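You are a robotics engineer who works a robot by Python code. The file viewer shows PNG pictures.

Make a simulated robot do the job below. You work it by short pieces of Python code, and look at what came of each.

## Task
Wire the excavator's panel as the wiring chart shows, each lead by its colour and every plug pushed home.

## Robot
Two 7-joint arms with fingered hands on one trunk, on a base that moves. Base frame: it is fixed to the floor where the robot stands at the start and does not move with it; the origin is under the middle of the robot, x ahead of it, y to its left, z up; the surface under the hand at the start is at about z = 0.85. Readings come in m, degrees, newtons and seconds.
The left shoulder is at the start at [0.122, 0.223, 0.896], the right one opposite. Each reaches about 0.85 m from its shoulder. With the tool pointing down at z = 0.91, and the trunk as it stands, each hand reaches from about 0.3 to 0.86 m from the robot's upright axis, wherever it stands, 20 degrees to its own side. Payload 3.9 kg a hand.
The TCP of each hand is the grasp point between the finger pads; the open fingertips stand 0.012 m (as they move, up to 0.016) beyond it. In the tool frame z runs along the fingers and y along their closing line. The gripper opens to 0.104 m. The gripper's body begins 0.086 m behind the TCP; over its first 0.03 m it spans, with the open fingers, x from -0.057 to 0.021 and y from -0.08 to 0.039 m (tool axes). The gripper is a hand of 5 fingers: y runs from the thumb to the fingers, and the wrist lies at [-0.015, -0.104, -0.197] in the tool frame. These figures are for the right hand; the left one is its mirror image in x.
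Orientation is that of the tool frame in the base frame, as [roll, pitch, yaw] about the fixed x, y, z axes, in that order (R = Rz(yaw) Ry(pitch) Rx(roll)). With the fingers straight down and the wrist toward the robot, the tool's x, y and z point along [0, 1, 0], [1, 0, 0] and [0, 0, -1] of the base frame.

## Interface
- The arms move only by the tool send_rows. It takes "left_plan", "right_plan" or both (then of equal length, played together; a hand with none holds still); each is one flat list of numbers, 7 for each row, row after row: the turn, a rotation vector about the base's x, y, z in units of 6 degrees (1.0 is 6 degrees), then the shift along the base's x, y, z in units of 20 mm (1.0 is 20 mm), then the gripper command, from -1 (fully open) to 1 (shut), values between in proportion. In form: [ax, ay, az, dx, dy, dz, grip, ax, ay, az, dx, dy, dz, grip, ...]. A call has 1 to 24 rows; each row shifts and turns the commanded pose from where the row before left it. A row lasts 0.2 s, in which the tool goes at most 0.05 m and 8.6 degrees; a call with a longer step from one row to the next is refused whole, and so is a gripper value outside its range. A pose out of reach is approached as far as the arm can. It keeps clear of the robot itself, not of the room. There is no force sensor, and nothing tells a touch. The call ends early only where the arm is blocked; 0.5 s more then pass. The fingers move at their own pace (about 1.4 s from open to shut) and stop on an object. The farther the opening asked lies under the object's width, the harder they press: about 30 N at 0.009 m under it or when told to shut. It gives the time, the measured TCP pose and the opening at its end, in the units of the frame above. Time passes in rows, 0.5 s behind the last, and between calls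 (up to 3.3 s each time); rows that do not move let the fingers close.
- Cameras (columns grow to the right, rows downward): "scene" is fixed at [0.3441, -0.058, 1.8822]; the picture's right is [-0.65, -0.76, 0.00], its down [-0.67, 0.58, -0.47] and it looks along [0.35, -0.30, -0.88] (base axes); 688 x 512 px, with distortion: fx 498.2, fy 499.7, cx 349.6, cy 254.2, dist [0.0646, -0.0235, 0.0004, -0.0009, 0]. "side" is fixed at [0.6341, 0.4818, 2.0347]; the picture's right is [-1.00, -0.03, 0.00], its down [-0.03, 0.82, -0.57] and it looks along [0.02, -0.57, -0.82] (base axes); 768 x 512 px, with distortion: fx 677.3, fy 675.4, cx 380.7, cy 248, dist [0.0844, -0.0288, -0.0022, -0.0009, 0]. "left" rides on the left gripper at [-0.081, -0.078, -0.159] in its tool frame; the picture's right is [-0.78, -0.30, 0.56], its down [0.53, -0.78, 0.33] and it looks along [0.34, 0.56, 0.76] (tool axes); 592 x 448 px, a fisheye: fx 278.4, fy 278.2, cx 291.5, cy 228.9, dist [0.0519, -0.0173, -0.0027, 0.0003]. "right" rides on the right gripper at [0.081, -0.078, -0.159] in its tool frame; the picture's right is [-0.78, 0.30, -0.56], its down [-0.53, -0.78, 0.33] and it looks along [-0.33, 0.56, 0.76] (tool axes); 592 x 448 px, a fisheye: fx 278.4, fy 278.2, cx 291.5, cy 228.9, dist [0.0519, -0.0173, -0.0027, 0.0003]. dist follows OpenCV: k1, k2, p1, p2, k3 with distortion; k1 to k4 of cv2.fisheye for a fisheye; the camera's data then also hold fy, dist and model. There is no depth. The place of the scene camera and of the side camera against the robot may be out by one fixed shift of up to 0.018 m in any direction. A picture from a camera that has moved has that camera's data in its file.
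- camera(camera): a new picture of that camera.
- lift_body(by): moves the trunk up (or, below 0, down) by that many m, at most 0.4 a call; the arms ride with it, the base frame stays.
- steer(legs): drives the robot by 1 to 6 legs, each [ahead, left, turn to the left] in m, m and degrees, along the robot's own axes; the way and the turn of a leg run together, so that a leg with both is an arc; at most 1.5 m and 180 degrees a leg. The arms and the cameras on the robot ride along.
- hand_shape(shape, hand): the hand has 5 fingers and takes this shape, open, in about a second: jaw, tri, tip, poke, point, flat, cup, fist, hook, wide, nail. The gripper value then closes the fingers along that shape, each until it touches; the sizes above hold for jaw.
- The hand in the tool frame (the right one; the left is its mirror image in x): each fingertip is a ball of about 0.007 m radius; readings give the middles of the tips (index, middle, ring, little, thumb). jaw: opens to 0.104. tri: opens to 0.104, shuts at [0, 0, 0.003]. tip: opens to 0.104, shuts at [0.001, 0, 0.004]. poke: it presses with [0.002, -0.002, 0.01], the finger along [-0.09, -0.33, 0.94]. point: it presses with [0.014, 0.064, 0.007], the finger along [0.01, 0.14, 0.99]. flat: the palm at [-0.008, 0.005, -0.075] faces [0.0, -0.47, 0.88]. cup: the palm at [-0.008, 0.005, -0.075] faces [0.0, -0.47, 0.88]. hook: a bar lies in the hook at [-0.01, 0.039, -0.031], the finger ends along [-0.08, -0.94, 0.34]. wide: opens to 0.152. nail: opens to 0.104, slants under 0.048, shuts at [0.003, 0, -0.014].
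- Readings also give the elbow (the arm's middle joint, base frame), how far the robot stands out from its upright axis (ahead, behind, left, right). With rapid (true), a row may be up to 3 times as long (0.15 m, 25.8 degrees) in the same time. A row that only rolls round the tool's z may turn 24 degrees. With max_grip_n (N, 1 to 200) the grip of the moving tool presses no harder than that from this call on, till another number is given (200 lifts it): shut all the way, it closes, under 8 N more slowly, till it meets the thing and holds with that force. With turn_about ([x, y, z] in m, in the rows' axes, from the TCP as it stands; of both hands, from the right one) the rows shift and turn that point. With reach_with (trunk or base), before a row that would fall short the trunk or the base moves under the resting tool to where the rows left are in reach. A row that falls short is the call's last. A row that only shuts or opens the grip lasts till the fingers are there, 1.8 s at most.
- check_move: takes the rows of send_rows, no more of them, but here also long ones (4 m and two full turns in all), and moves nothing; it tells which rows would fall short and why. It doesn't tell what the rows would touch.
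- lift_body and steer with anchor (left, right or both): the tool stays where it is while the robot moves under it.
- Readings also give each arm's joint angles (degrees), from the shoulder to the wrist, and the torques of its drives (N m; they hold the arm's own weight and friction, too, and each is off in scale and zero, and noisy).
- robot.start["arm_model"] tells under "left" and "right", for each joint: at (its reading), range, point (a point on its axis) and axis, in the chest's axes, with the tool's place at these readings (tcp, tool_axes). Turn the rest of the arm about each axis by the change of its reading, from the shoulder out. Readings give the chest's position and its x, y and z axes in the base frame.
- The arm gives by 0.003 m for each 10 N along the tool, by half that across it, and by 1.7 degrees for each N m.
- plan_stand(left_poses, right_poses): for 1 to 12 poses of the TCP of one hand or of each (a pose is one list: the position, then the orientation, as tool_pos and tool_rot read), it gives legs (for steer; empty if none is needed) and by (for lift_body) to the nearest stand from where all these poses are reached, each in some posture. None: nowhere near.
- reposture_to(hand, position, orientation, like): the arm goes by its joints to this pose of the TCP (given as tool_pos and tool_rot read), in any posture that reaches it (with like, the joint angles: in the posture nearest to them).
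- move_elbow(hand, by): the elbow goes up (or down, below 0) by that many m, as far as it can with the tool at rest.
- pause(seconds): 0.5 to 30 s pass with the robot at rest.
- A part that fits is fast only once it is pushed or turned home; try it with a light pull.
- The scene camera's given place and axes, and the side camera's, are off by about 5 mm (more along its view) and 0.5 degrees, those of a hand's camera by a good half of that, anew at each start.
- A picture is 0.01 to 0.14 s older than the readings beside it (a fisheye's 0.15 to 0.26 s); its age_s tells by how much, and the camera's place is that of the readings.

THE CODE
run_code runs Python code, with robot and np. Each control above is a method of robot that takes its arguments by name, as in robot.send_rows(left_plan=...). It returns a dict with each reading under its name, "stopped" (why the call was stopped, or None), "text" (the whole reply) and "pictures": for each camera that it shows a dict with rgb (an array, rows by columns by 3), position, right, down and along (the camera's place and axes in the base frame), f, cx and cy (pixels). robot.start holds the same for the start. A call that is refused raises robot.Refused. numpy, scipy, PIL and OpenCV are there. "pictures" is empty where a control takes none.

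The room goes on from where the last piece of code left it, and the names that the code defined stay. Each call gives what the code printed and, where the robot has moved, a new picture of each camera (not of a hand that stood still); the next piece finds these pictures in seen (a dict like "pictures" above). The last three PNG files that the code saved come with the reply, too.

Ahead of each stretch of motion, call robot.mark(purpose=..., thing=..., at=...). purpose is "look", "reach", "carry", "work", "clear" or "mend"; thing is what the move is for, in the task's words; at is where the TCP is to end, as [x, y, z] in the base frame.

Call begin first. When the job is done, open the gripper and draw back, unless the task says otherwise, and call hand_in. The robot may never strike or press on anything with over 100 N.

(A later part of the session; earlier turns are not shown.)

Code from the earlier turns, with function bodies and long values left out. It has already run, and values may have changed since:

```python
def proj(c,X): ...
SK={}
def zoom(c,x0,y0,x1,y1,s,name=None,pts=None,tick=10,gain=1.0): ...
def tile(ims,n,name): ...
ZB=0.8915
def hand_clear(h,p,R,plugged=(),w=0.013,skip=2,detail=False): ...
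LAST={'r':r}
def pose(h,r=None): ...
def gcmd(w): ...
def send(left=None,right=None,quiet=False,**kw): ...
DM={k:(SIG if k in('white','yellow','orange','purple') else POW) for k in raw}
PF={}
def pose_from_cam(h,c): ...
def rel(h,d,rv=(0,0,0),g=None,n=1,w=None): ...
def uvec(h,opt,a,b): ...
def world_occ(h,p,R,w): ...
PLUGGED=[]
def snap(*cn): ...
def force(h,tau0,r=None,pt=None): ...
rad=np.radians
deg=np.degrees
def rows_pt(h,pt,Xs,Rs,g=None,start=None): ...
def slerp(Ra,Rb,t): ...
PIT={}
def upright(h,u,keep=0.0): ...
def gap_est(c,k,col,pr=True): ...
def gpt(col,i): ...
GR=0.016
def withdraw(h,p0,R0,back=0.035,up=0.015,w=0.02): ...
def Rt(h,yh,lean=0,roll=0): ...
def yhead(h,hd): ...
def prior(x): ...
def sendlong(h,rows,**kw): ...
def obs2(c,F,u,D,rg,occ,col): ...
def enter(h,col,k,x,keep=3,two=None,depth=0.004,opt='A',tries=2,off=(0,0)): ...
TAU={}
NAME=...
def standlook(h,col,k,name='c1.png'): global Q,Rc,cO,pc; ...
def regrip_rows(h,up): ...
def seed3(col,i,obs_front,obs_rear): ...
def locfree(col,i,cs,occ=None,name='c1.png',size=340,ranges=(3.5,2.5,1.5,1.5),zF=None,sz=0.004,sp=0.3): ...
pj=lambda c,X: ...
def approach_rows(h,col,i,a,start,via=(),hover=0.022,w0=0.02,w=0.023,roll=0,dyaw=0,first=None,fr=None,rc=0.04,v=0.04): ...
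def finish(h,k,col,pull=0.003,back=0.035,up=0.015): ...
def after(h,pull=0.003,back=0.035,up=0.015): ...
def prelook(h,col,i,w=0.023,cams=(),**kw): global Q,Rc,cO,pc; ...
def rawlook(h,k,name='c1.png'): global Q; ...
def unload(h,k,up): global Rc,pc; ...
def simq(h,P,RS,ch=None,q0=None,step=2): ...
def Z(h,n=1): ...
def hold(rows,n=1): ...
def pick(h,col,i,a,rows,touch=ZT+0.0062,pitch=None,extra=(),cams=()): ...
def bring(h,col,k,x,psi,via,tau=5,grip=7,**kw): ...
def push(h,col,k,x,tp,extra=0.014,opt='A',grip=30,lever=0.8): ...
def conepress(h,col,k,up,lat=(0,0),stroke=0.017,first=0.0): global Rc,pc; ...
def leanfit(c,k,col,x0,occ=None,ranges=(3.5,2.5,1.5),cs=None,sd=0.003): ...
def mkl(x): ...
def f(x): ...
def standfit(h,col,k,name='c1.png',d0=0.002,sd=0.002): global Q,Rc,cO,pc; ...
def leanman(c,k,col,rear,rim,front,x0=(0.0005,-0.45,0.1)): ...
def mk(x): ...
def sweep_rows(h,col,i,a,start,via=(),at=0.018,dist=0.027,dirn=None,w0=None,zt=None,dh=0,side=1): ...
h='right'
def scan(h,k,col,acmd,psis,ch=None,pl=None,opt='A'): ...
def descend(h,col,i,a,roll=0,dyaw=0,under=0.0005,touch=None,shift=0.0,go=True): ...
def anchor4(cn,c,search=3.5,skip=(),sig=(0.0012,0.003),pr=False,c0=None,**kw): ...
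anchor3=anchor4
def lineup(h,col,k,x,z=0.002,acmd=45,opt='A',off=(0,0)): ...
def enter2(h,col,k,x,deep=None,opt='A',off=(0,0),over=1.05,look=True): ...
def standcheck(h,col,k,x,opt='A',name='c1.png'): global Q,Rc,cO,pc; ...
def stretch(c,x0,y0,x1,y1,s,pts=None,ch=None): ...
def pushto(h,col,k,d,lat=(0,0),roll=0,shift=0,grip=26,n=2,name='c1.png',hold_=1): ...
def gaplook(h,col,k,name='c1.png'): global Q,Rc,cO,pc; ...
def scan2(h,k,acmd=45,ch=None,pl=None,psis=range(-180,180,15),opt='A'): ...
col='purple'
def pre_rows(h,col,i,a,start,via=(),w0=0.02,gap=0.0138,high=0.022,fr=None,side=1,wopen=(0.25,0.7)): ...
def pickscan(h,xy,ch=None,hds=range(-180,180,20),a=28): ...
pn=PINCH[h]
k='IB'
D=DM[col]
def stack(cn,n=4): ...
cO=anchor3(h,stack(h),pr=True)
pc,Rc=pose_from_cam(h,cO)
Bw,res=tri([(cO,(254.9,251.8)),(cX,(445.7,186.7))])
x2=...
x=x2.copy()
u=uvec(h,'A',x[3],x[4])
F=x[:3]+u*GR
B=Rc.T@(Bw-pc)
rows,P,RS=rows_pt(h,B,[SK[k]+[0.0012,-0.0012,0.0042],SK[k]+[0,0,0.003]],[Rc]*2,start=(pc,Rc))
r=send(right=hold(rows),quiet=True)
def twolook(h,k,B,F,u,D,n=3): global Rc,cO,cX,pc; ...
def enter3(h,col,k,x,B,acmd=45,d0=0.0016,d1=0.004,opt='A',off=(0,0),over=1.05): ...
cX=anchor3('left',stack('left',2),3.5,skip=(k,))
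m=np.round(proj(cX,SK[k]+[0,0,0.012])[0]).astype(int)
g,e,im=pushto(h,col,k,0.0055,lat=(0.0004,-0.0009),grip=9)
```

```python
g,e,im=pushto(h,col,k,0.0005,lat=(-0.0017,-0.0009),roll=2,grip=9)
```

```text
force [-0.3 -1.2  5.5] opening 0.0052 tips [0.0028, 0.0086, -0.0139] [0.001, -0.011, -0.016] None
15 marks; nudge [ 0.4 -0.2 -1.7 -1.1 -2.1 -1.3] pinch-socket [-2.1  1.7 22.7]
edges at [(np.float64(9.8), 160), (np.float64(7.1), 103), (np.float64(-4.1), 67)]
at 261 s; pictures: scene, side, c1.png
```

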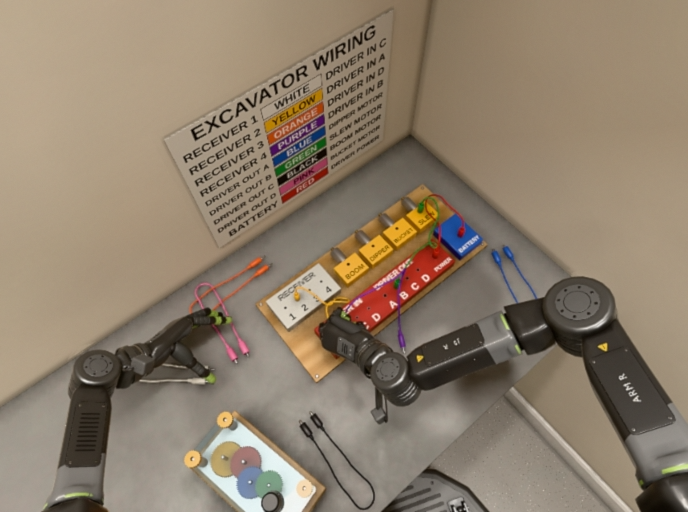

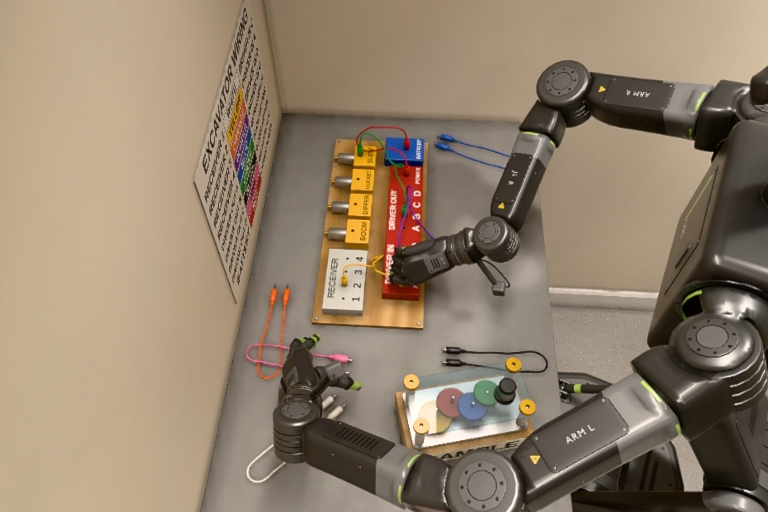

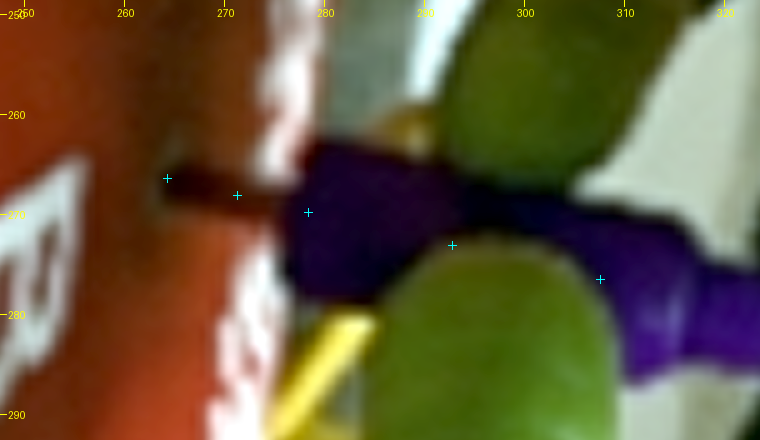

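```python
g,e,im=pushto(h,col,k,0.012,lat=(-0.0003,0.0002),roll=2,shift=0.0015,grip=22,n=4)
```

```text
force [-2.2 -1.6 16.8] opening 0.0044 tips [0.0028, 0.0086, -0.0139] [-0.0003, -0.0108, -0.0166] None
9 marks; nudge [-0.3 -0.2 -0.4 -4.1  4.  -3.5] pinch-socket [-3.2  2.7 16.9]
edges at [(np.float64(7.7), 170), (np.float64(5.6), 89), (np.float64(-3.1), 52)]
at 262 s; pictures: scene, right, side, c1.png
```

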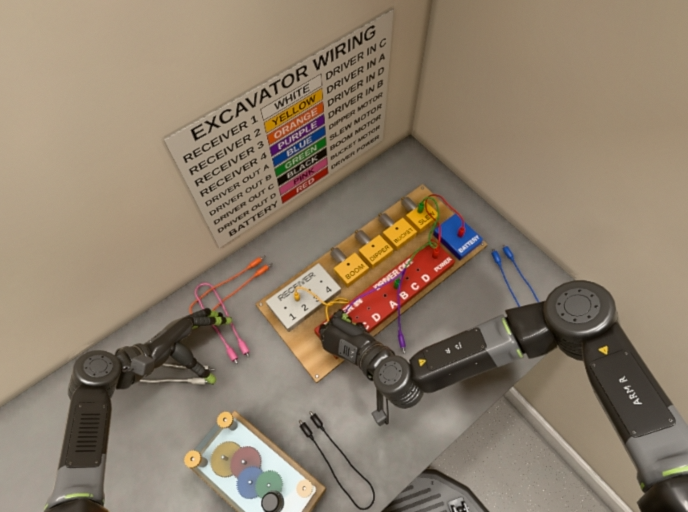

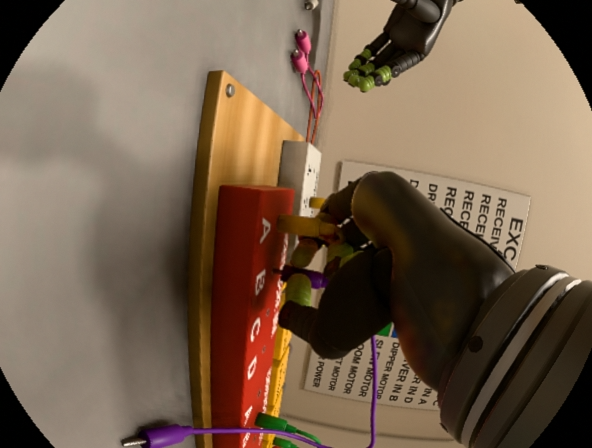

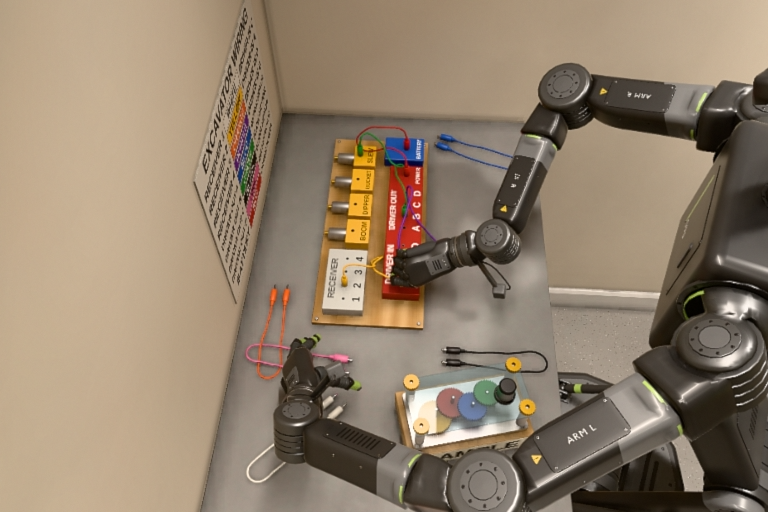

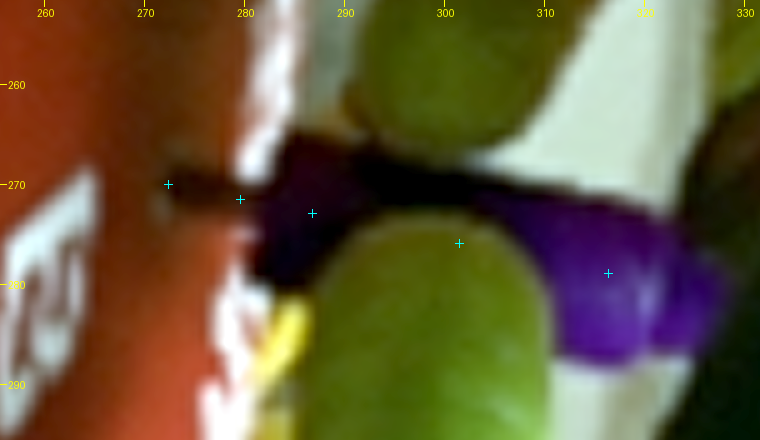

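```python
def oncone(h,col,k,up,lat,first,grip=14,w=0.018,rv=(0,0,0)):
    robot.mark(purpose='work',thing='%s plug: press home in %s'%(col,NAME[k]),at=list(map(float,pose(h)[0]+[0,0,0.015])))
    g=gcmd(w);rows=np.r_[rel(h,[0,0,first],g=g),rel(h,[lat[0],lat[1],up-first],rv,g=g,n=2,w=[.6,.4]),rel(h,[0,0,0],g=1)]
    r=send(**{h:rows},max_grip_n=grip,quiet=True);TAU[h]=np.array(r[h+'_joint torques']);print('opening',r[h+'_opening'],r[h+'_fingertips'][0],r[h+'_fingertips'][4])
    return gaplook(h,col,k)
g,e,im=oncone(h,col,k,0.0295,(0.0038,-0.0019),0.008)
```

```text
opening 0.0038 [0.004, 0.0082, -0.0125] [0.0032, -0.0121, -0.0151]
16 marks; nudge [-0.4  0.3 -2.1  0.6 -1.  -0.3] pinch-socket [-0.1 -2.2 38. ]
edges at [(np.float64(-4.9), 67), (np.float64(7.2), 44), (np.float64(8.8), 17)]
at 264 s; pictures: scene, right, side, c1.png
```

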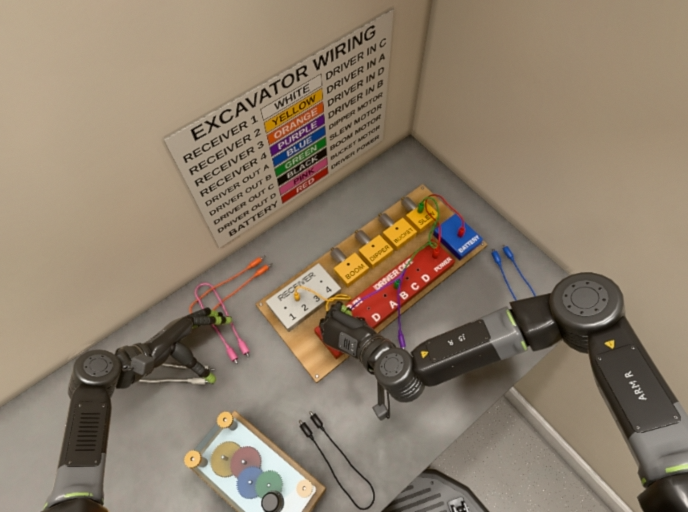

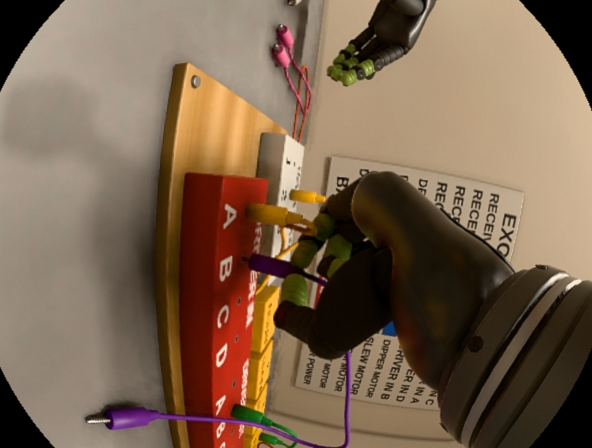

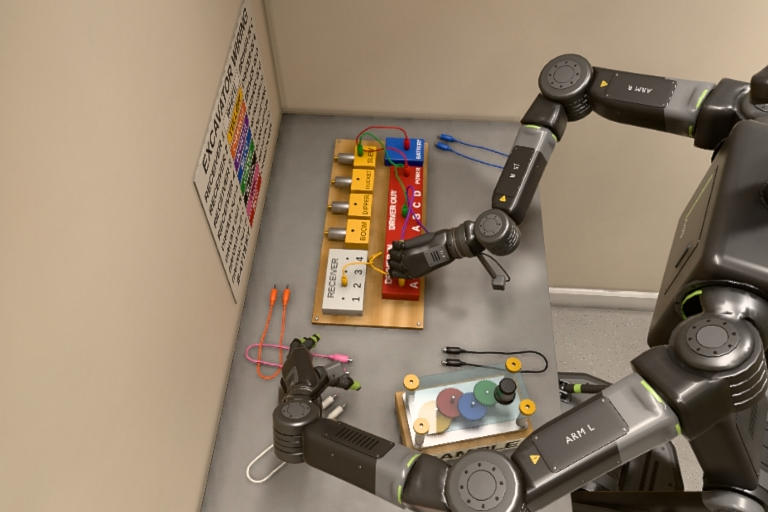

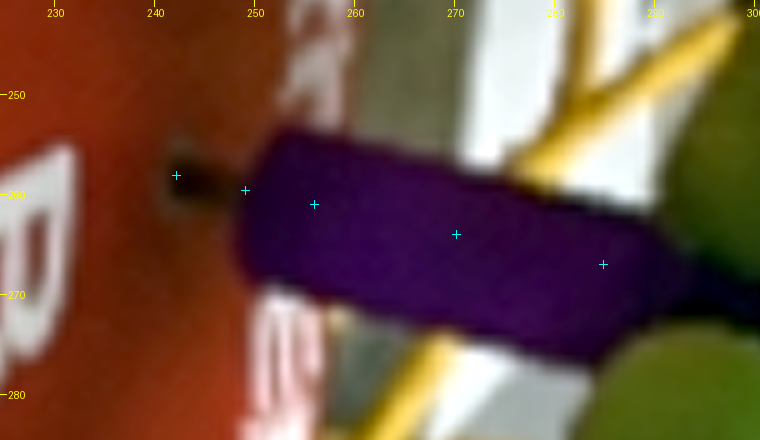

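```python
g,e,im=pushto(h,col,k,0.020,lat=(-0.0005,0.0006),grip=14,n=4,hold_=2)
```

```text
force [10.5 -7.4 12.2] opening 0.0002 tips [0.0055, 0.0026, -0.0139] [-0.0011, -0.0063, -0.0151] None
12 marks; nudge [-0.7 -0.7 -1.1 -1.9 -2.9  1.7] pinch-socket [ 5.2 -5.6 24.9]
edges at [(np.float64(-4.1), 59), (np.float64(6.0), 55), (np.float64(4.4), 17)]
at 266 s; pictures: scene, right, side, c1.png
```

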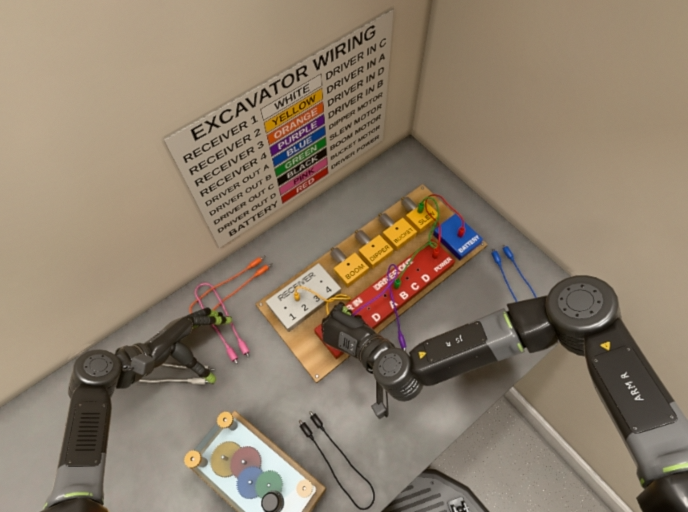

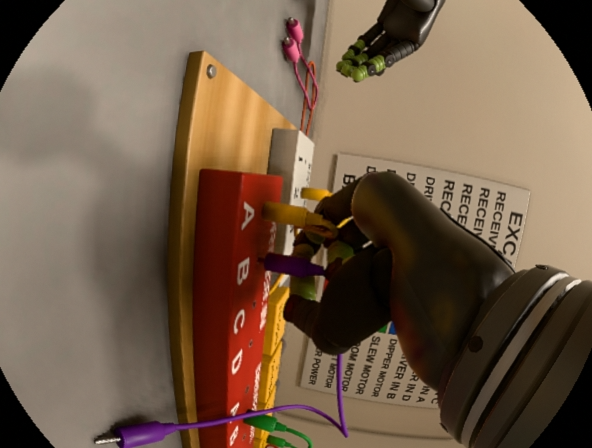

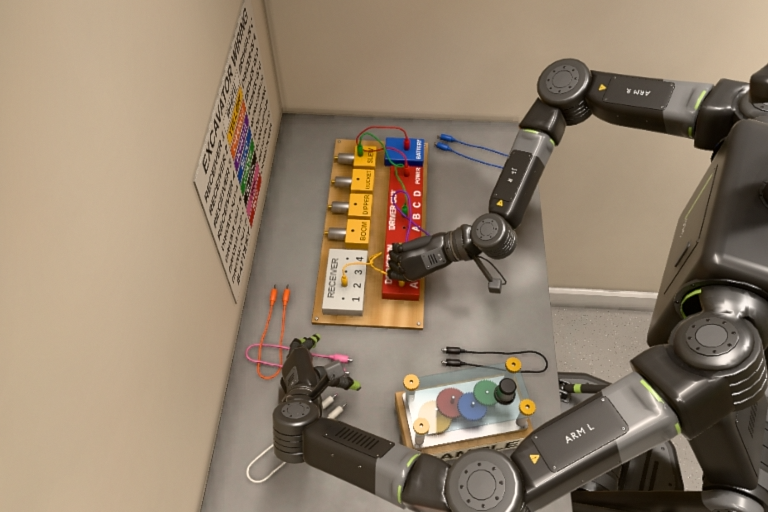

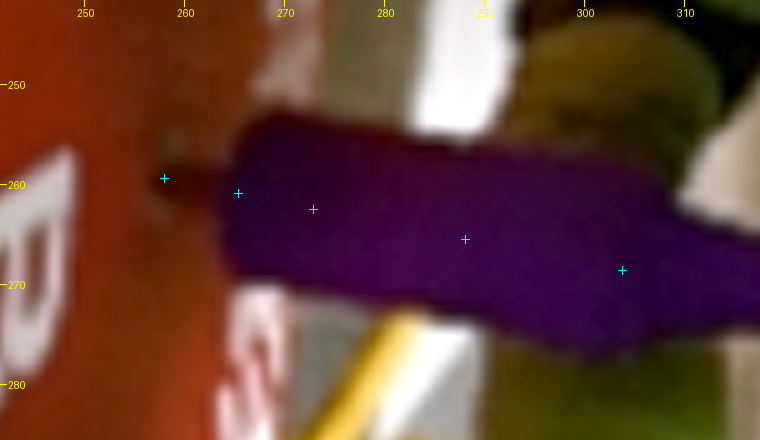

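```python
robot.mark(purpose='mend',thing='purple plug: grip anew in DRIVER IN B',at=list(map(float,pose(h)[0]+[-0.005,0.005,0.001])))
gg=gcmd(0.02);rows=np.r_[rel(h,[0,0,0.004],g=gg),rel(h,[-0.0005,0.0016,0.003],g=gg),rel(h,[0,0,0],g=gg)]
r=send(right=rows,quiet=True);print(r['right_opening']);g,e,im=gaplook(h,col,k)
xl,F_,u_,ims=leanfit(cO,k,col,(0.008,0,0),occ=world_occ(h,pc,Rc,0.02),ranges=(2.5,1.5),sd=0.002)
```

```text
0.0239
10 marks; nudge [-1.8  0.5 -0.5 -1.9 -1.4  0.7] pinch-socket [-2.5  1.  24.8]
edges at [(np.float64(7.0), 78), (np.float64(-3.8), 67), (np.float64(4.8), 19)]
ball depth 8.3 lean [ 5.  -1.8] shoulder height 3.9 [30] rms 0.54
at 267 s; pictures: scene, right, side, c1.png
```

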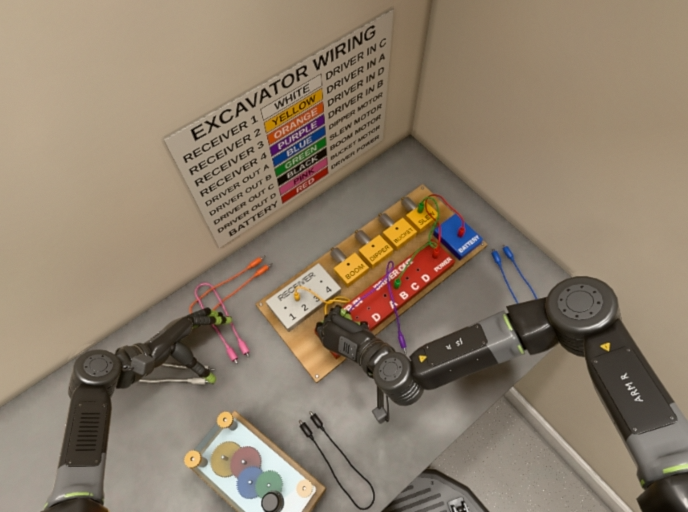

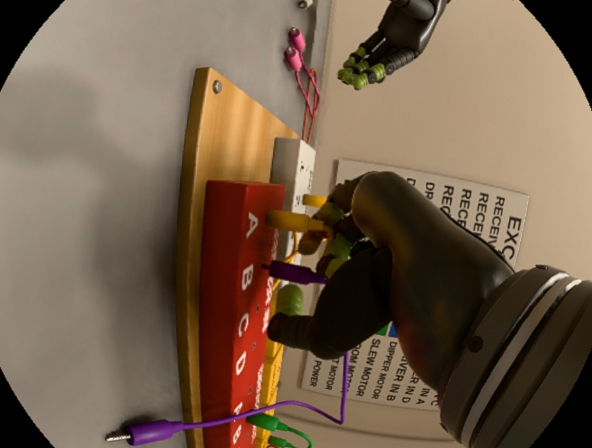

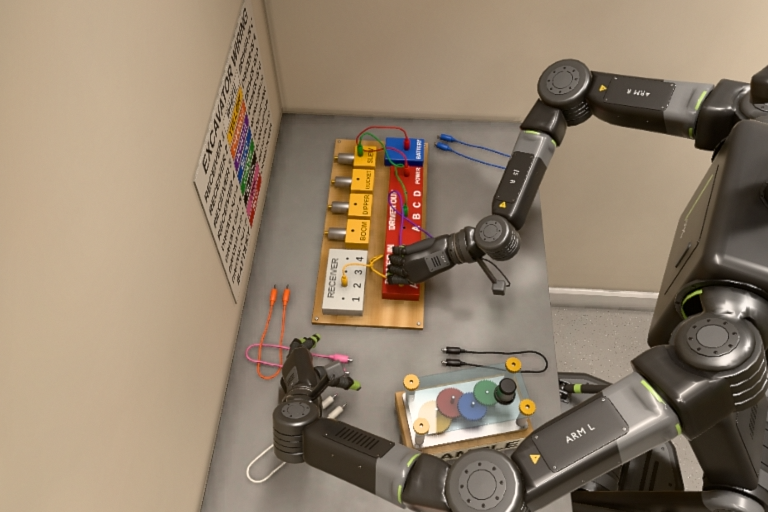

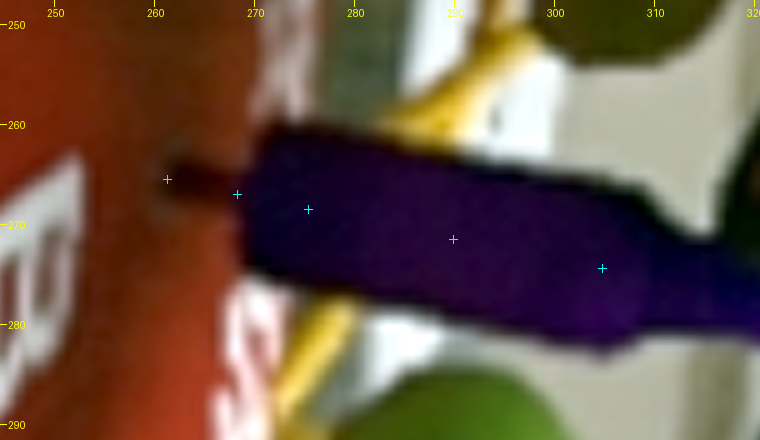

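```python
r=send(right=np.r_[rel(h,[0.001,-0.001,-0.0005],g=gcmd(0.014)),rel(h,[0,0,0],g=1)],max_grip_n=28,quiet=True);print(r['right_opening'],r['right_fingertips'][0],r['right_fingertips'][4]);TAU[h]=np.array(r['right_joint torques'])
g,e,im0=gaplook(h,col,k,None)
if r['right_opening']>0.0045:
    g,e,im=pushto(h,col,k,0.017,shift=0.0012,grip=28,n=4,hold_=2,name=None);tile([im0,im],1,'c1.png')
else: im0.save('c1.png')
```

```text
0.0091 [0.004, 0.0116, -0.0143] [0.0027, -0.0122, -0.0165]
13 marks; nudge [-1.5  0.1 -2.6 -1.9 -2.4  0.8] pinch-socket [-1.9 -0.1 25.3]
edges at [(np.float64(-3.9), 69), (np.float64(7.4), 65), (np.float64(3.6), 20)]
force [ 0.4 -3.2 14.5] opening 0.0072 tips [0.0037, 0.0098, -0.0139] [-0.0006, -0.0103, -0.0165] None
11 marks; nudge [-0.4 -1.2 -1.  -0.1 -3.2  0.3] pinch-socket [-1.9 -0.4 16.1]
edges at [(np.float64(5.1), 75), (np.float64(-3.1), 54), (np.float64(6.1), 34)]
at 270 s; pictures: scene, right, side, c1.png
```

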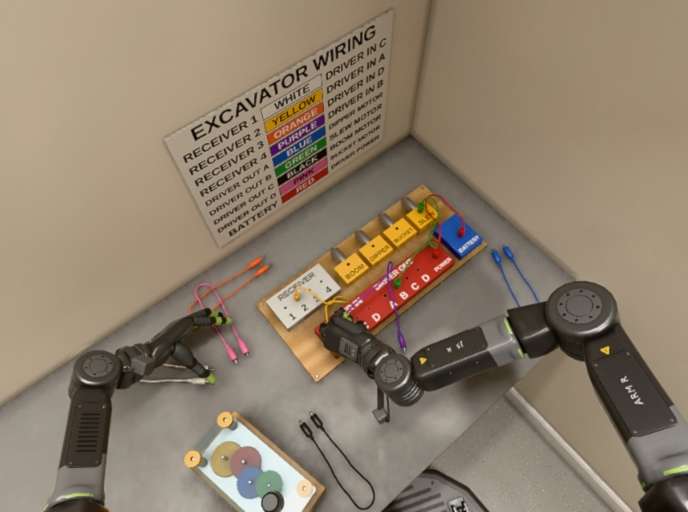

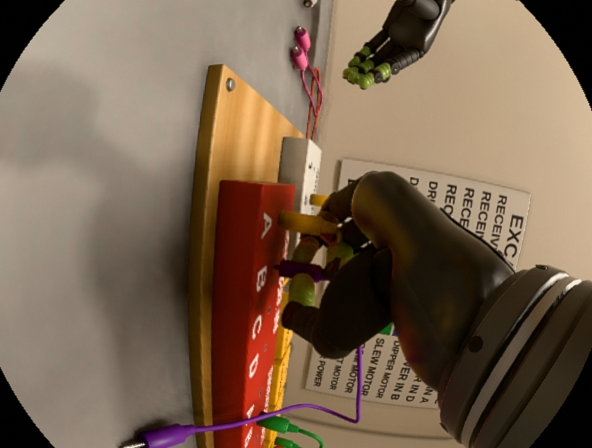

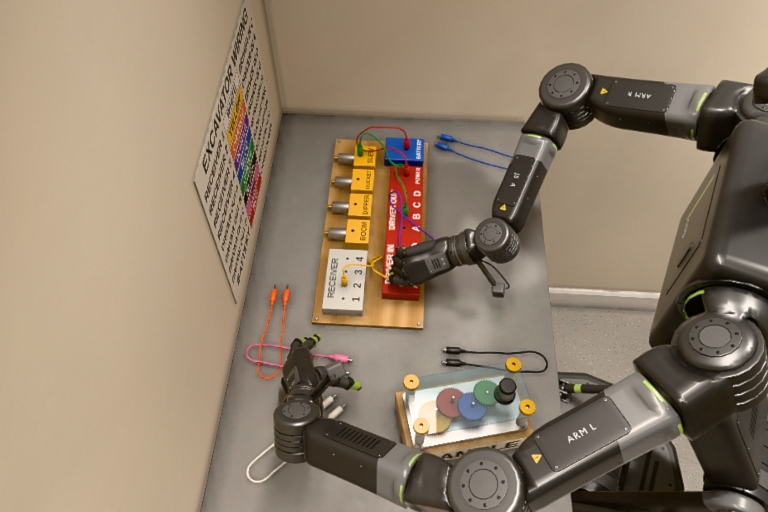

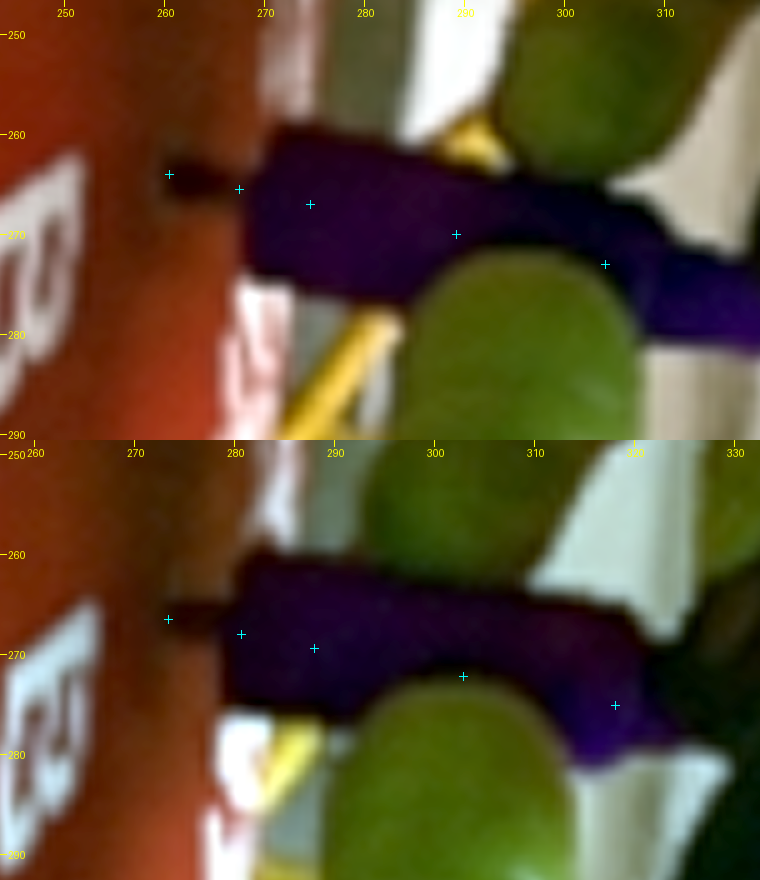

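```python
g,e,im=pushto(h,col,k,0.008,lat=(-0.0008,-0.0012),grip=30,n=3,hold_=2)
```

```text
force [ 2.8 -2.9 19.4] opening 0.0069 tips [0.0037, 0.0098, -0.0139] [-0.0006, -0.0103, -0.0165] None
9 marks; nudge [-1.3 -0.3 -1.3 -0.4 -0.1 -1.2] pinch-socket [-2.  -1.2 11.2]
edges at [(np.float64(-2.7), 80), (np.float64(0.3), 54), (np.float64(9.4), 29)]
at 271 s; pictures: scene, right, side, c1.png
```

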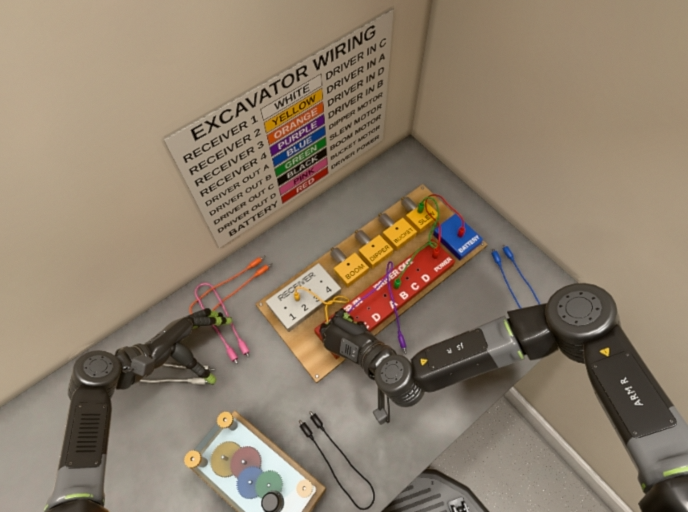

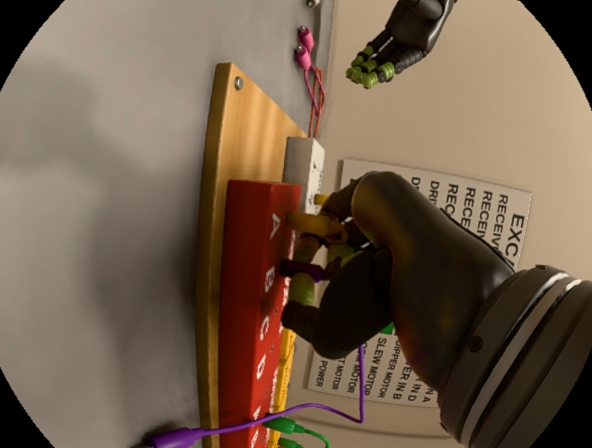

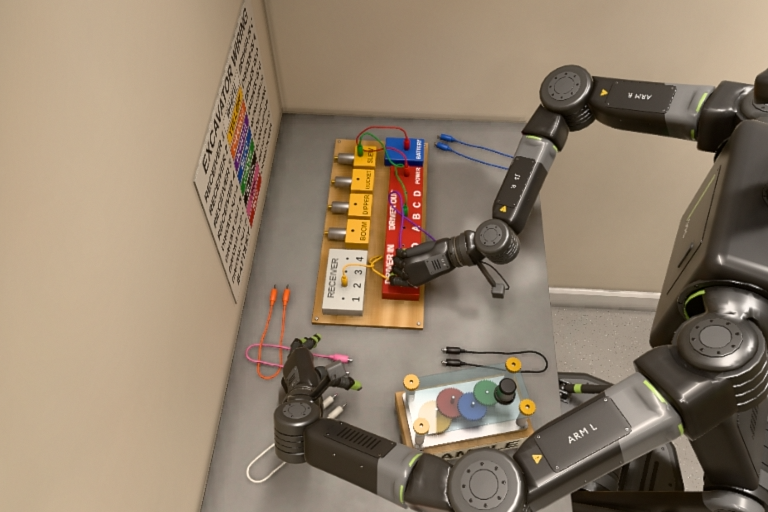

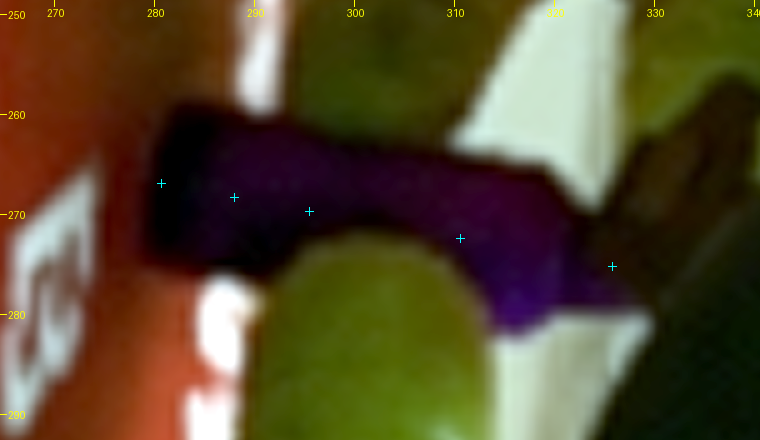

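```python
PLUGGED.append('IB')
def finish2(h,k,col,up_,pull=0.003,back=0.035,up=0.015,grip=None):
    """unload and pull lightly in one go; if it holds, let go and draw back"""
    global pc,Rc
    robot.mark(purpose='work',thing='plug in %s: light pull'%NAME[k],at=list(map(float,pose(h)[0]+[0,0,0.005])))
    r=send(**{h:rel(h,[0,0,up_+pull],n=3,w=[.45,.35,.2])},quiet=True,**({'max_grip_n':grip} if grip else {}));print('pull',force(h,TAU[h])[0])
    g,e,im=gaplook(h,col,k,None);return im
def letgo(h,k,col,back=0.035,up=0.015):
    rowsW,p1=withdraw(h,pc,Rc,back,up);robot.mark(purpose='clear',thing='%s plug in %s'%(col,NAME[k]),at=list(map(float,p1)));send(**{h:rowsW},quiet=True)
    c=anchor3(h,snap(h)[h],skip=(k,));gap_est(c,k,col);m=np.round(proj(c,SK[k]+[0,0,0.012])[0]).astype(int)
    return zoom(c,m[0]-30,m[1]-30,m[0]+30,m[1]+30,7,gain=2,pts=list(proj(c,[SK[k]])))
im=finish2(h,k,col,0.0135,grip=12)
b=letgo(h,k,col);tile([im,b],2,'c1.png')
```

```text
pull [ 7.2  3.5 -8.8]
12 marks; nudge [-0.9  0.3 -1.6  1.4 -2.5 -1.3] pinch-socket [-2.2 -1.5 14.8]
edges at [(np.float64(-3.3), 71), (np.float64(0.5), 46), (np.float64(10.5), 31)]
edges at [(np.float64(0.5), 74), (np.float64(-5.2), 59), (np.float64(9.5), 28)]
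at 274 s; pictures: scene, right, side, c1.png
```

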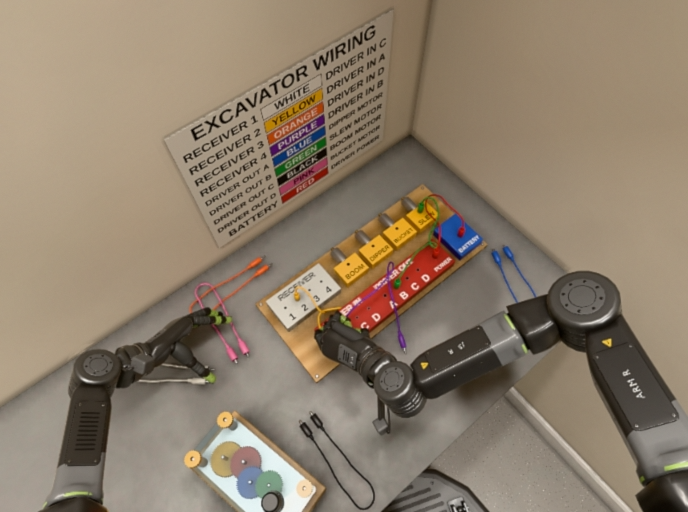

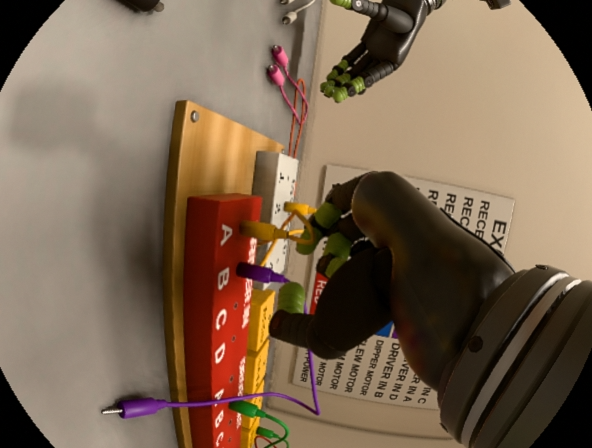

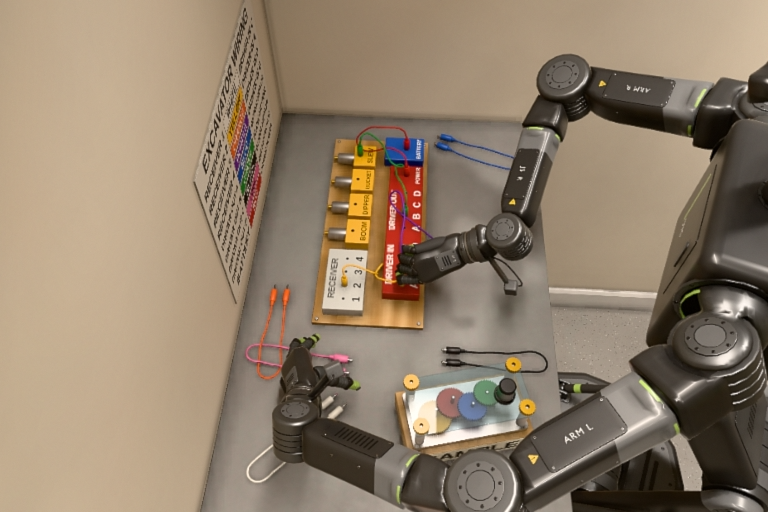

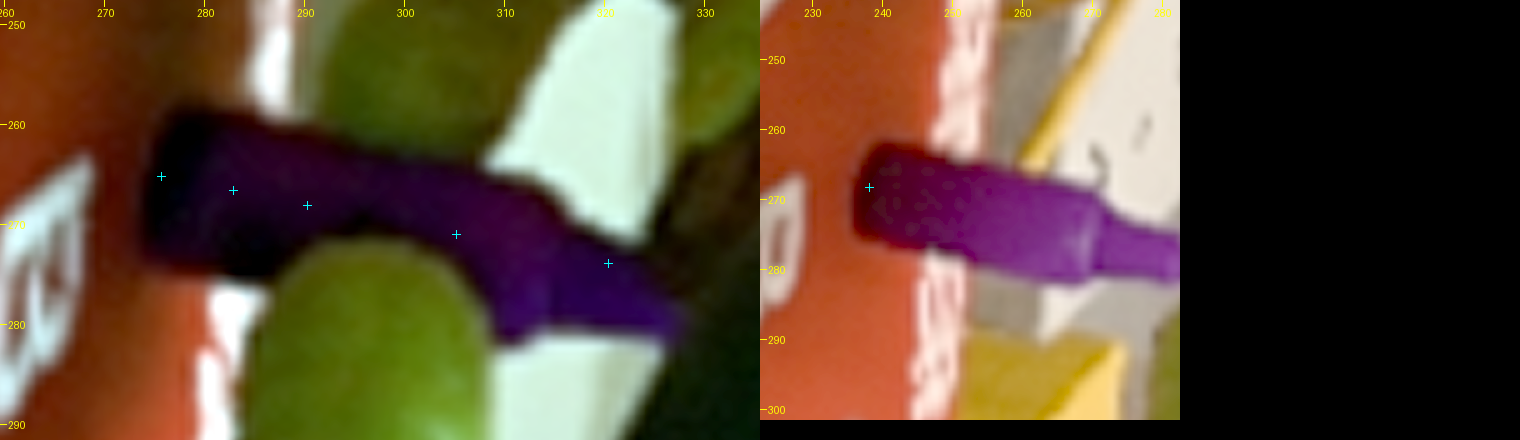

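```python
Q=snap('scene','side','left','right')
tile([zoom(Q['right'],230,170,370,310,5,gain=1.8),zoom(Q['left'],380,110,520,250,5,gain=1.8),zoom(Q['scene'],280,270,420,410,5,gain=1.6),zoom(Q['side'],330,190,470,330,5,gain=1.6)],2,'c1.png')
```

```text
at 276 s; pictures: c1.png
```

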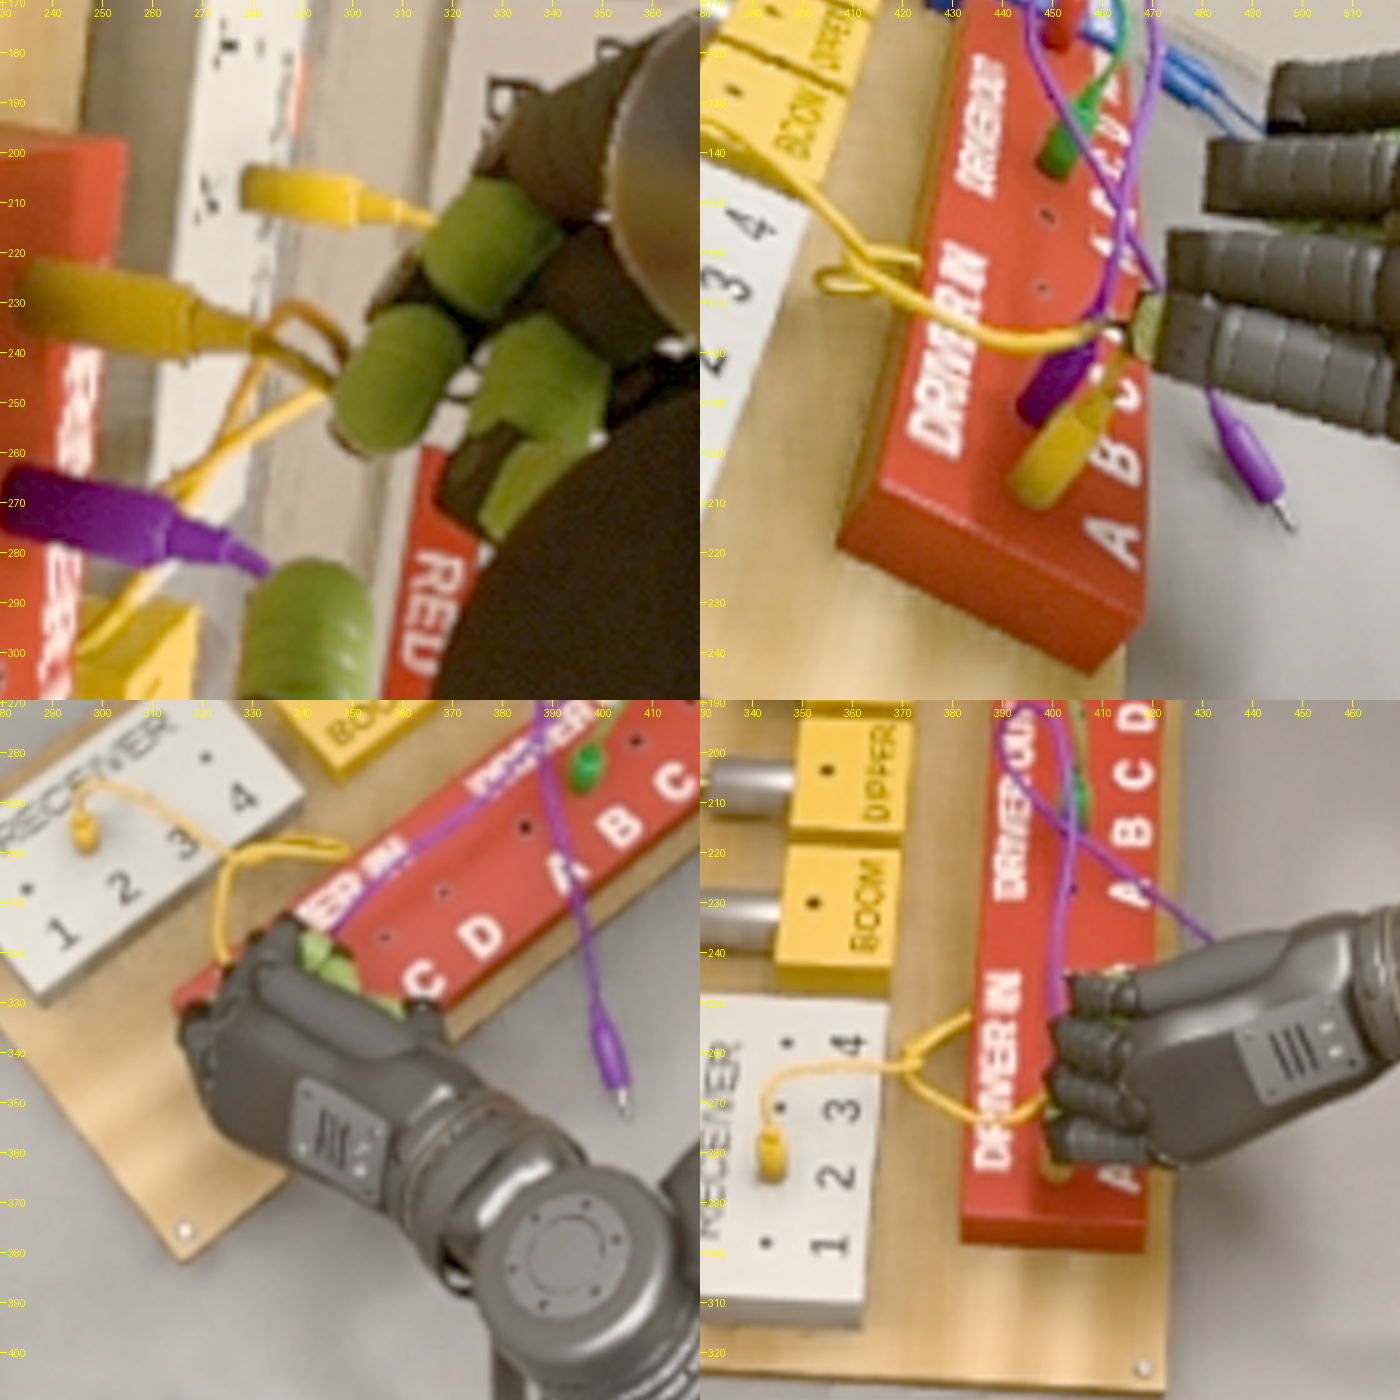

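```python
cO=anchor3('right',Q['right']);cX=anchor3('left',Q['left']);pc,Rc=pose_from_cam(h,cO)
zoom(cO,90,385,190,435,8,gain=1.5).save('c2.png')
seed3(col,1,[(cO,(123,410)),(cX,(494.5,208.5))],[(cO,(153,407)),(cX,(485.5,196))])
ims=locfree(col,1,[cO,cX],size=420)
```

```text
[ 0.5123 -0.329   0.8595] 151.5206641192637 -14.477987337086336 0.024896773140690123
purple 1 [ 0.5114 -0.3305  0.8561] [153.8 -16.5] moved [-0.9 -1.5 -3.4] [44, 42] rms 0.48 pin over table -0.2
at 276 s; pictures: c2.png, c1.png
```

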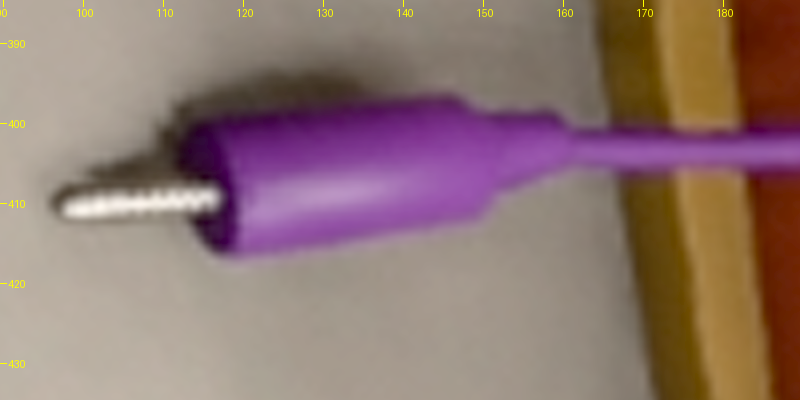

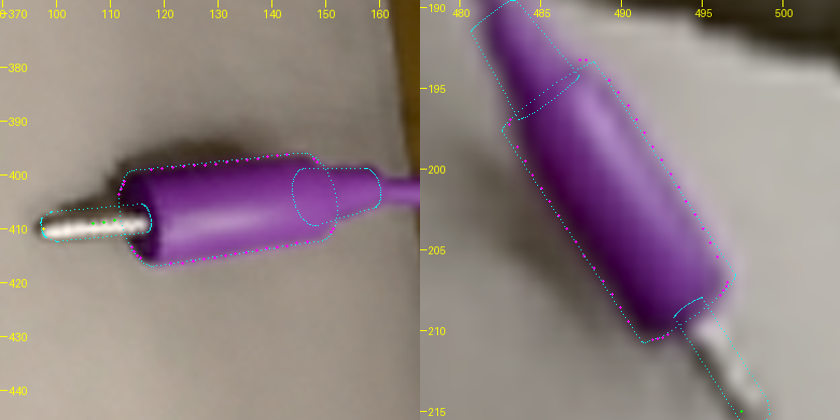

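```python
rows,P,RS=approach_rows(h,col,1,28,(pc,Rc),via=[(0.565,-0.25,0.958)],hover=0.02)
simq(h,P,RS)
scan('right','R4','purple',45,range(25,70,10))
```

```text
right 11 rows; joint margin [38 37 36 36 31 33 39 46 48 45 44] 
 arm [171 153 137 124 118 109 102 102 107 113 117] 
 hand [19 31 38 44 45 49 50 48 41 20 13] 
 q end [ 73.  30. -99.  73. 120. -52. -56.]
at grasp {'table': (6.7, 6), 'board': (13.9, 13), 'blocks': (-5.2, 16)}
0 [  77   16 -109  105   10  -64   36] m 38 dq 5
2 [  85   23 -110  108   28  -49   32] m 36 dq 9
4 [  91   28 -116  104   55  -32   15] m 31 dq 16
6 [  85   32 -108   94   96  -35  -27] m 39 dq 20
8 [ 76  32 -98  79 116 -51 -50] m 48 dq 10
10 [ 73  30 -99  73 120 -52 -56] m 44 dq 2
25 ['[ 64  -3 -89  55  11 -55  22] m20 c134', '[  81   -7 -122   55 -149   48 -136] m15 c151'] {'blocks': (12.4, 6), 'plugs': (7.2, 5)} cam [ 0.593 -0.18   0.949]
35 ['[ 65   2 -90  60  14 -47  15] m25 c137', '[  86   -6 -132   60 -150   37 -131] m14 c159'] {'blocks': (12.4, 6), 'plugs': (6.4, 4)} cam [ 0.577 -0.205  0.949]
45 ['[ 66   6 -91  62  19 -38   7] m29 c140', '[  83    1 -123   62 -157   30 -141] m7 c157'] {'blocks': (12.4, 6), 'plugs': (4.0, 4)} cam [ 0.565 -0.233  0.949]
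55 ['[ 66   9 -89  63  29 -29 -10] m32 c140', '[  59    8  -78   63 -151   32  159] m13 c134'] {'blocks': (12.4, 6), 'plugs': (-0.2, 3)} cam [ 0.558 -0.262  0.949]
65 ['[ 66  10 -90  61  52 -21 -36] m33 c140', '[  63   10  -84   61 -128   24  139] m33 c137'] {'blocks': (12.9, 6), 'plugs': (-2.3, 3)} cam [ 0.557 -0.293  0.949]
at 276 s; pictures: none, as the robot has not moved
```

```python
G=gpt(col,1);hd=PF[col,1][1];p_=deg(PIT[col,1])
for a in(18,21,24,28):
    for roll in(-6,0,6):
        for dy in(-6,0):
            R=Rt(h,yhead(h,hd)+dy,a+p_,roll);print(a,roll,dy,hand_clear(h,G-R@pn,R,PLUGGED,0.023,2,True))
```

```text
18 -6 -6 {'table': (5.7, 2), 'board': (16.3, 10), 'blocks': (1.9, 16)}
18 -6 0 {'table': (5.7, 2), 'board': (17.2, 13), 'blocks': (1.8, 16)}
18 0 -6 {'table': (7.0, 6), 'board': (18.7, 2), 'blocks': (4.6, 16)}
18 0 0 {'table': (7.0, 6), 'board': (20.2, 13), 'blocks': (4.4, 16)}
18 6 -6 {'table': (3.1, 6), 'board': (20.3, 2), 'blocks': (7.1, 16)}
18 6 0 {'table': (3.1, 6), 'board': (22.7, 14), 'blocks': (6.6, 16)}
21 -6 -6 {'table': (5.7, 2), 'board': (15.2, 10), 'blocks': (-0.9, 16)}
21 -6 0 {'table': (5.7, 2), 'board': (15.4, 13), 'blocks': (-1.0, 16)}
21 0 -6 {'table': (6.9, 6), 'board': (18.2, 10), 'blocks': (1.7, 16)}
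21 0 0 {'table': (6.9, 6), 'board': (18.4, 13), 'blocks': (1.4, 16)}
21 6 -6 {'table': (3.0, 6), 'board': (19.8, 2), 'blocks': (4.1, 16)}
21 6 0 {'table': (3.0, 6), 'board': (20.7, 14), 'blocks': (3.6, 16)}
24 -6 -6 {'table': (5.8, 2), 'board': (13.5, 13), 'blocks': (-3.7, 16)}
24 -6 0 {'table': (5.8, 2), 'board': (13.5, 13), 'blocks': (-3.7, 16)}
24 0 -6 {'table': (6.8, 6), 'board': (16.4, 13), 'blocks': (-1.2, 16)}
24 0 0 {'table': (6.8, 6), 'board': (16.5, 13), 'blocks': (-1.5, 16)}
24 6 -6 {'table': (2.9, 6), 'board': (19.1, 13), 'blocks': (1.1, 16)}
24 6 0 {'table': (2.9, 6), 'board': (18.7, 14), 'blocks': (0.6, 16)}
28 -6 -6 {'table': (5.8, 2), 'board': (11.1, 13), 'blocks': (-7.3, 16)}
28 -6 0 {'table': (5.8, 2), 'board': (11.1, 13), 'blocks': (-7.3, 16)}
28 0 -6 {'table': (6.7, 6), 'board': (13.9, 13), 'blocks': (-5.2, 16)}
28 0 0 {'table': (6.7, 6), 'board': (13.9, 13), 'blocks': (-5.2, 16)}
28 6 -6 {'table': (2.8, 6), 'board': (16.5, 13), 'blocks': (-3.0, 16)}
28 6 0 {'table': (2.8, 6), 'board': (16.1, 14), 'blocks': (-3.5, 16)}
at 276 s; pictures: none, as the robot has not moved
```

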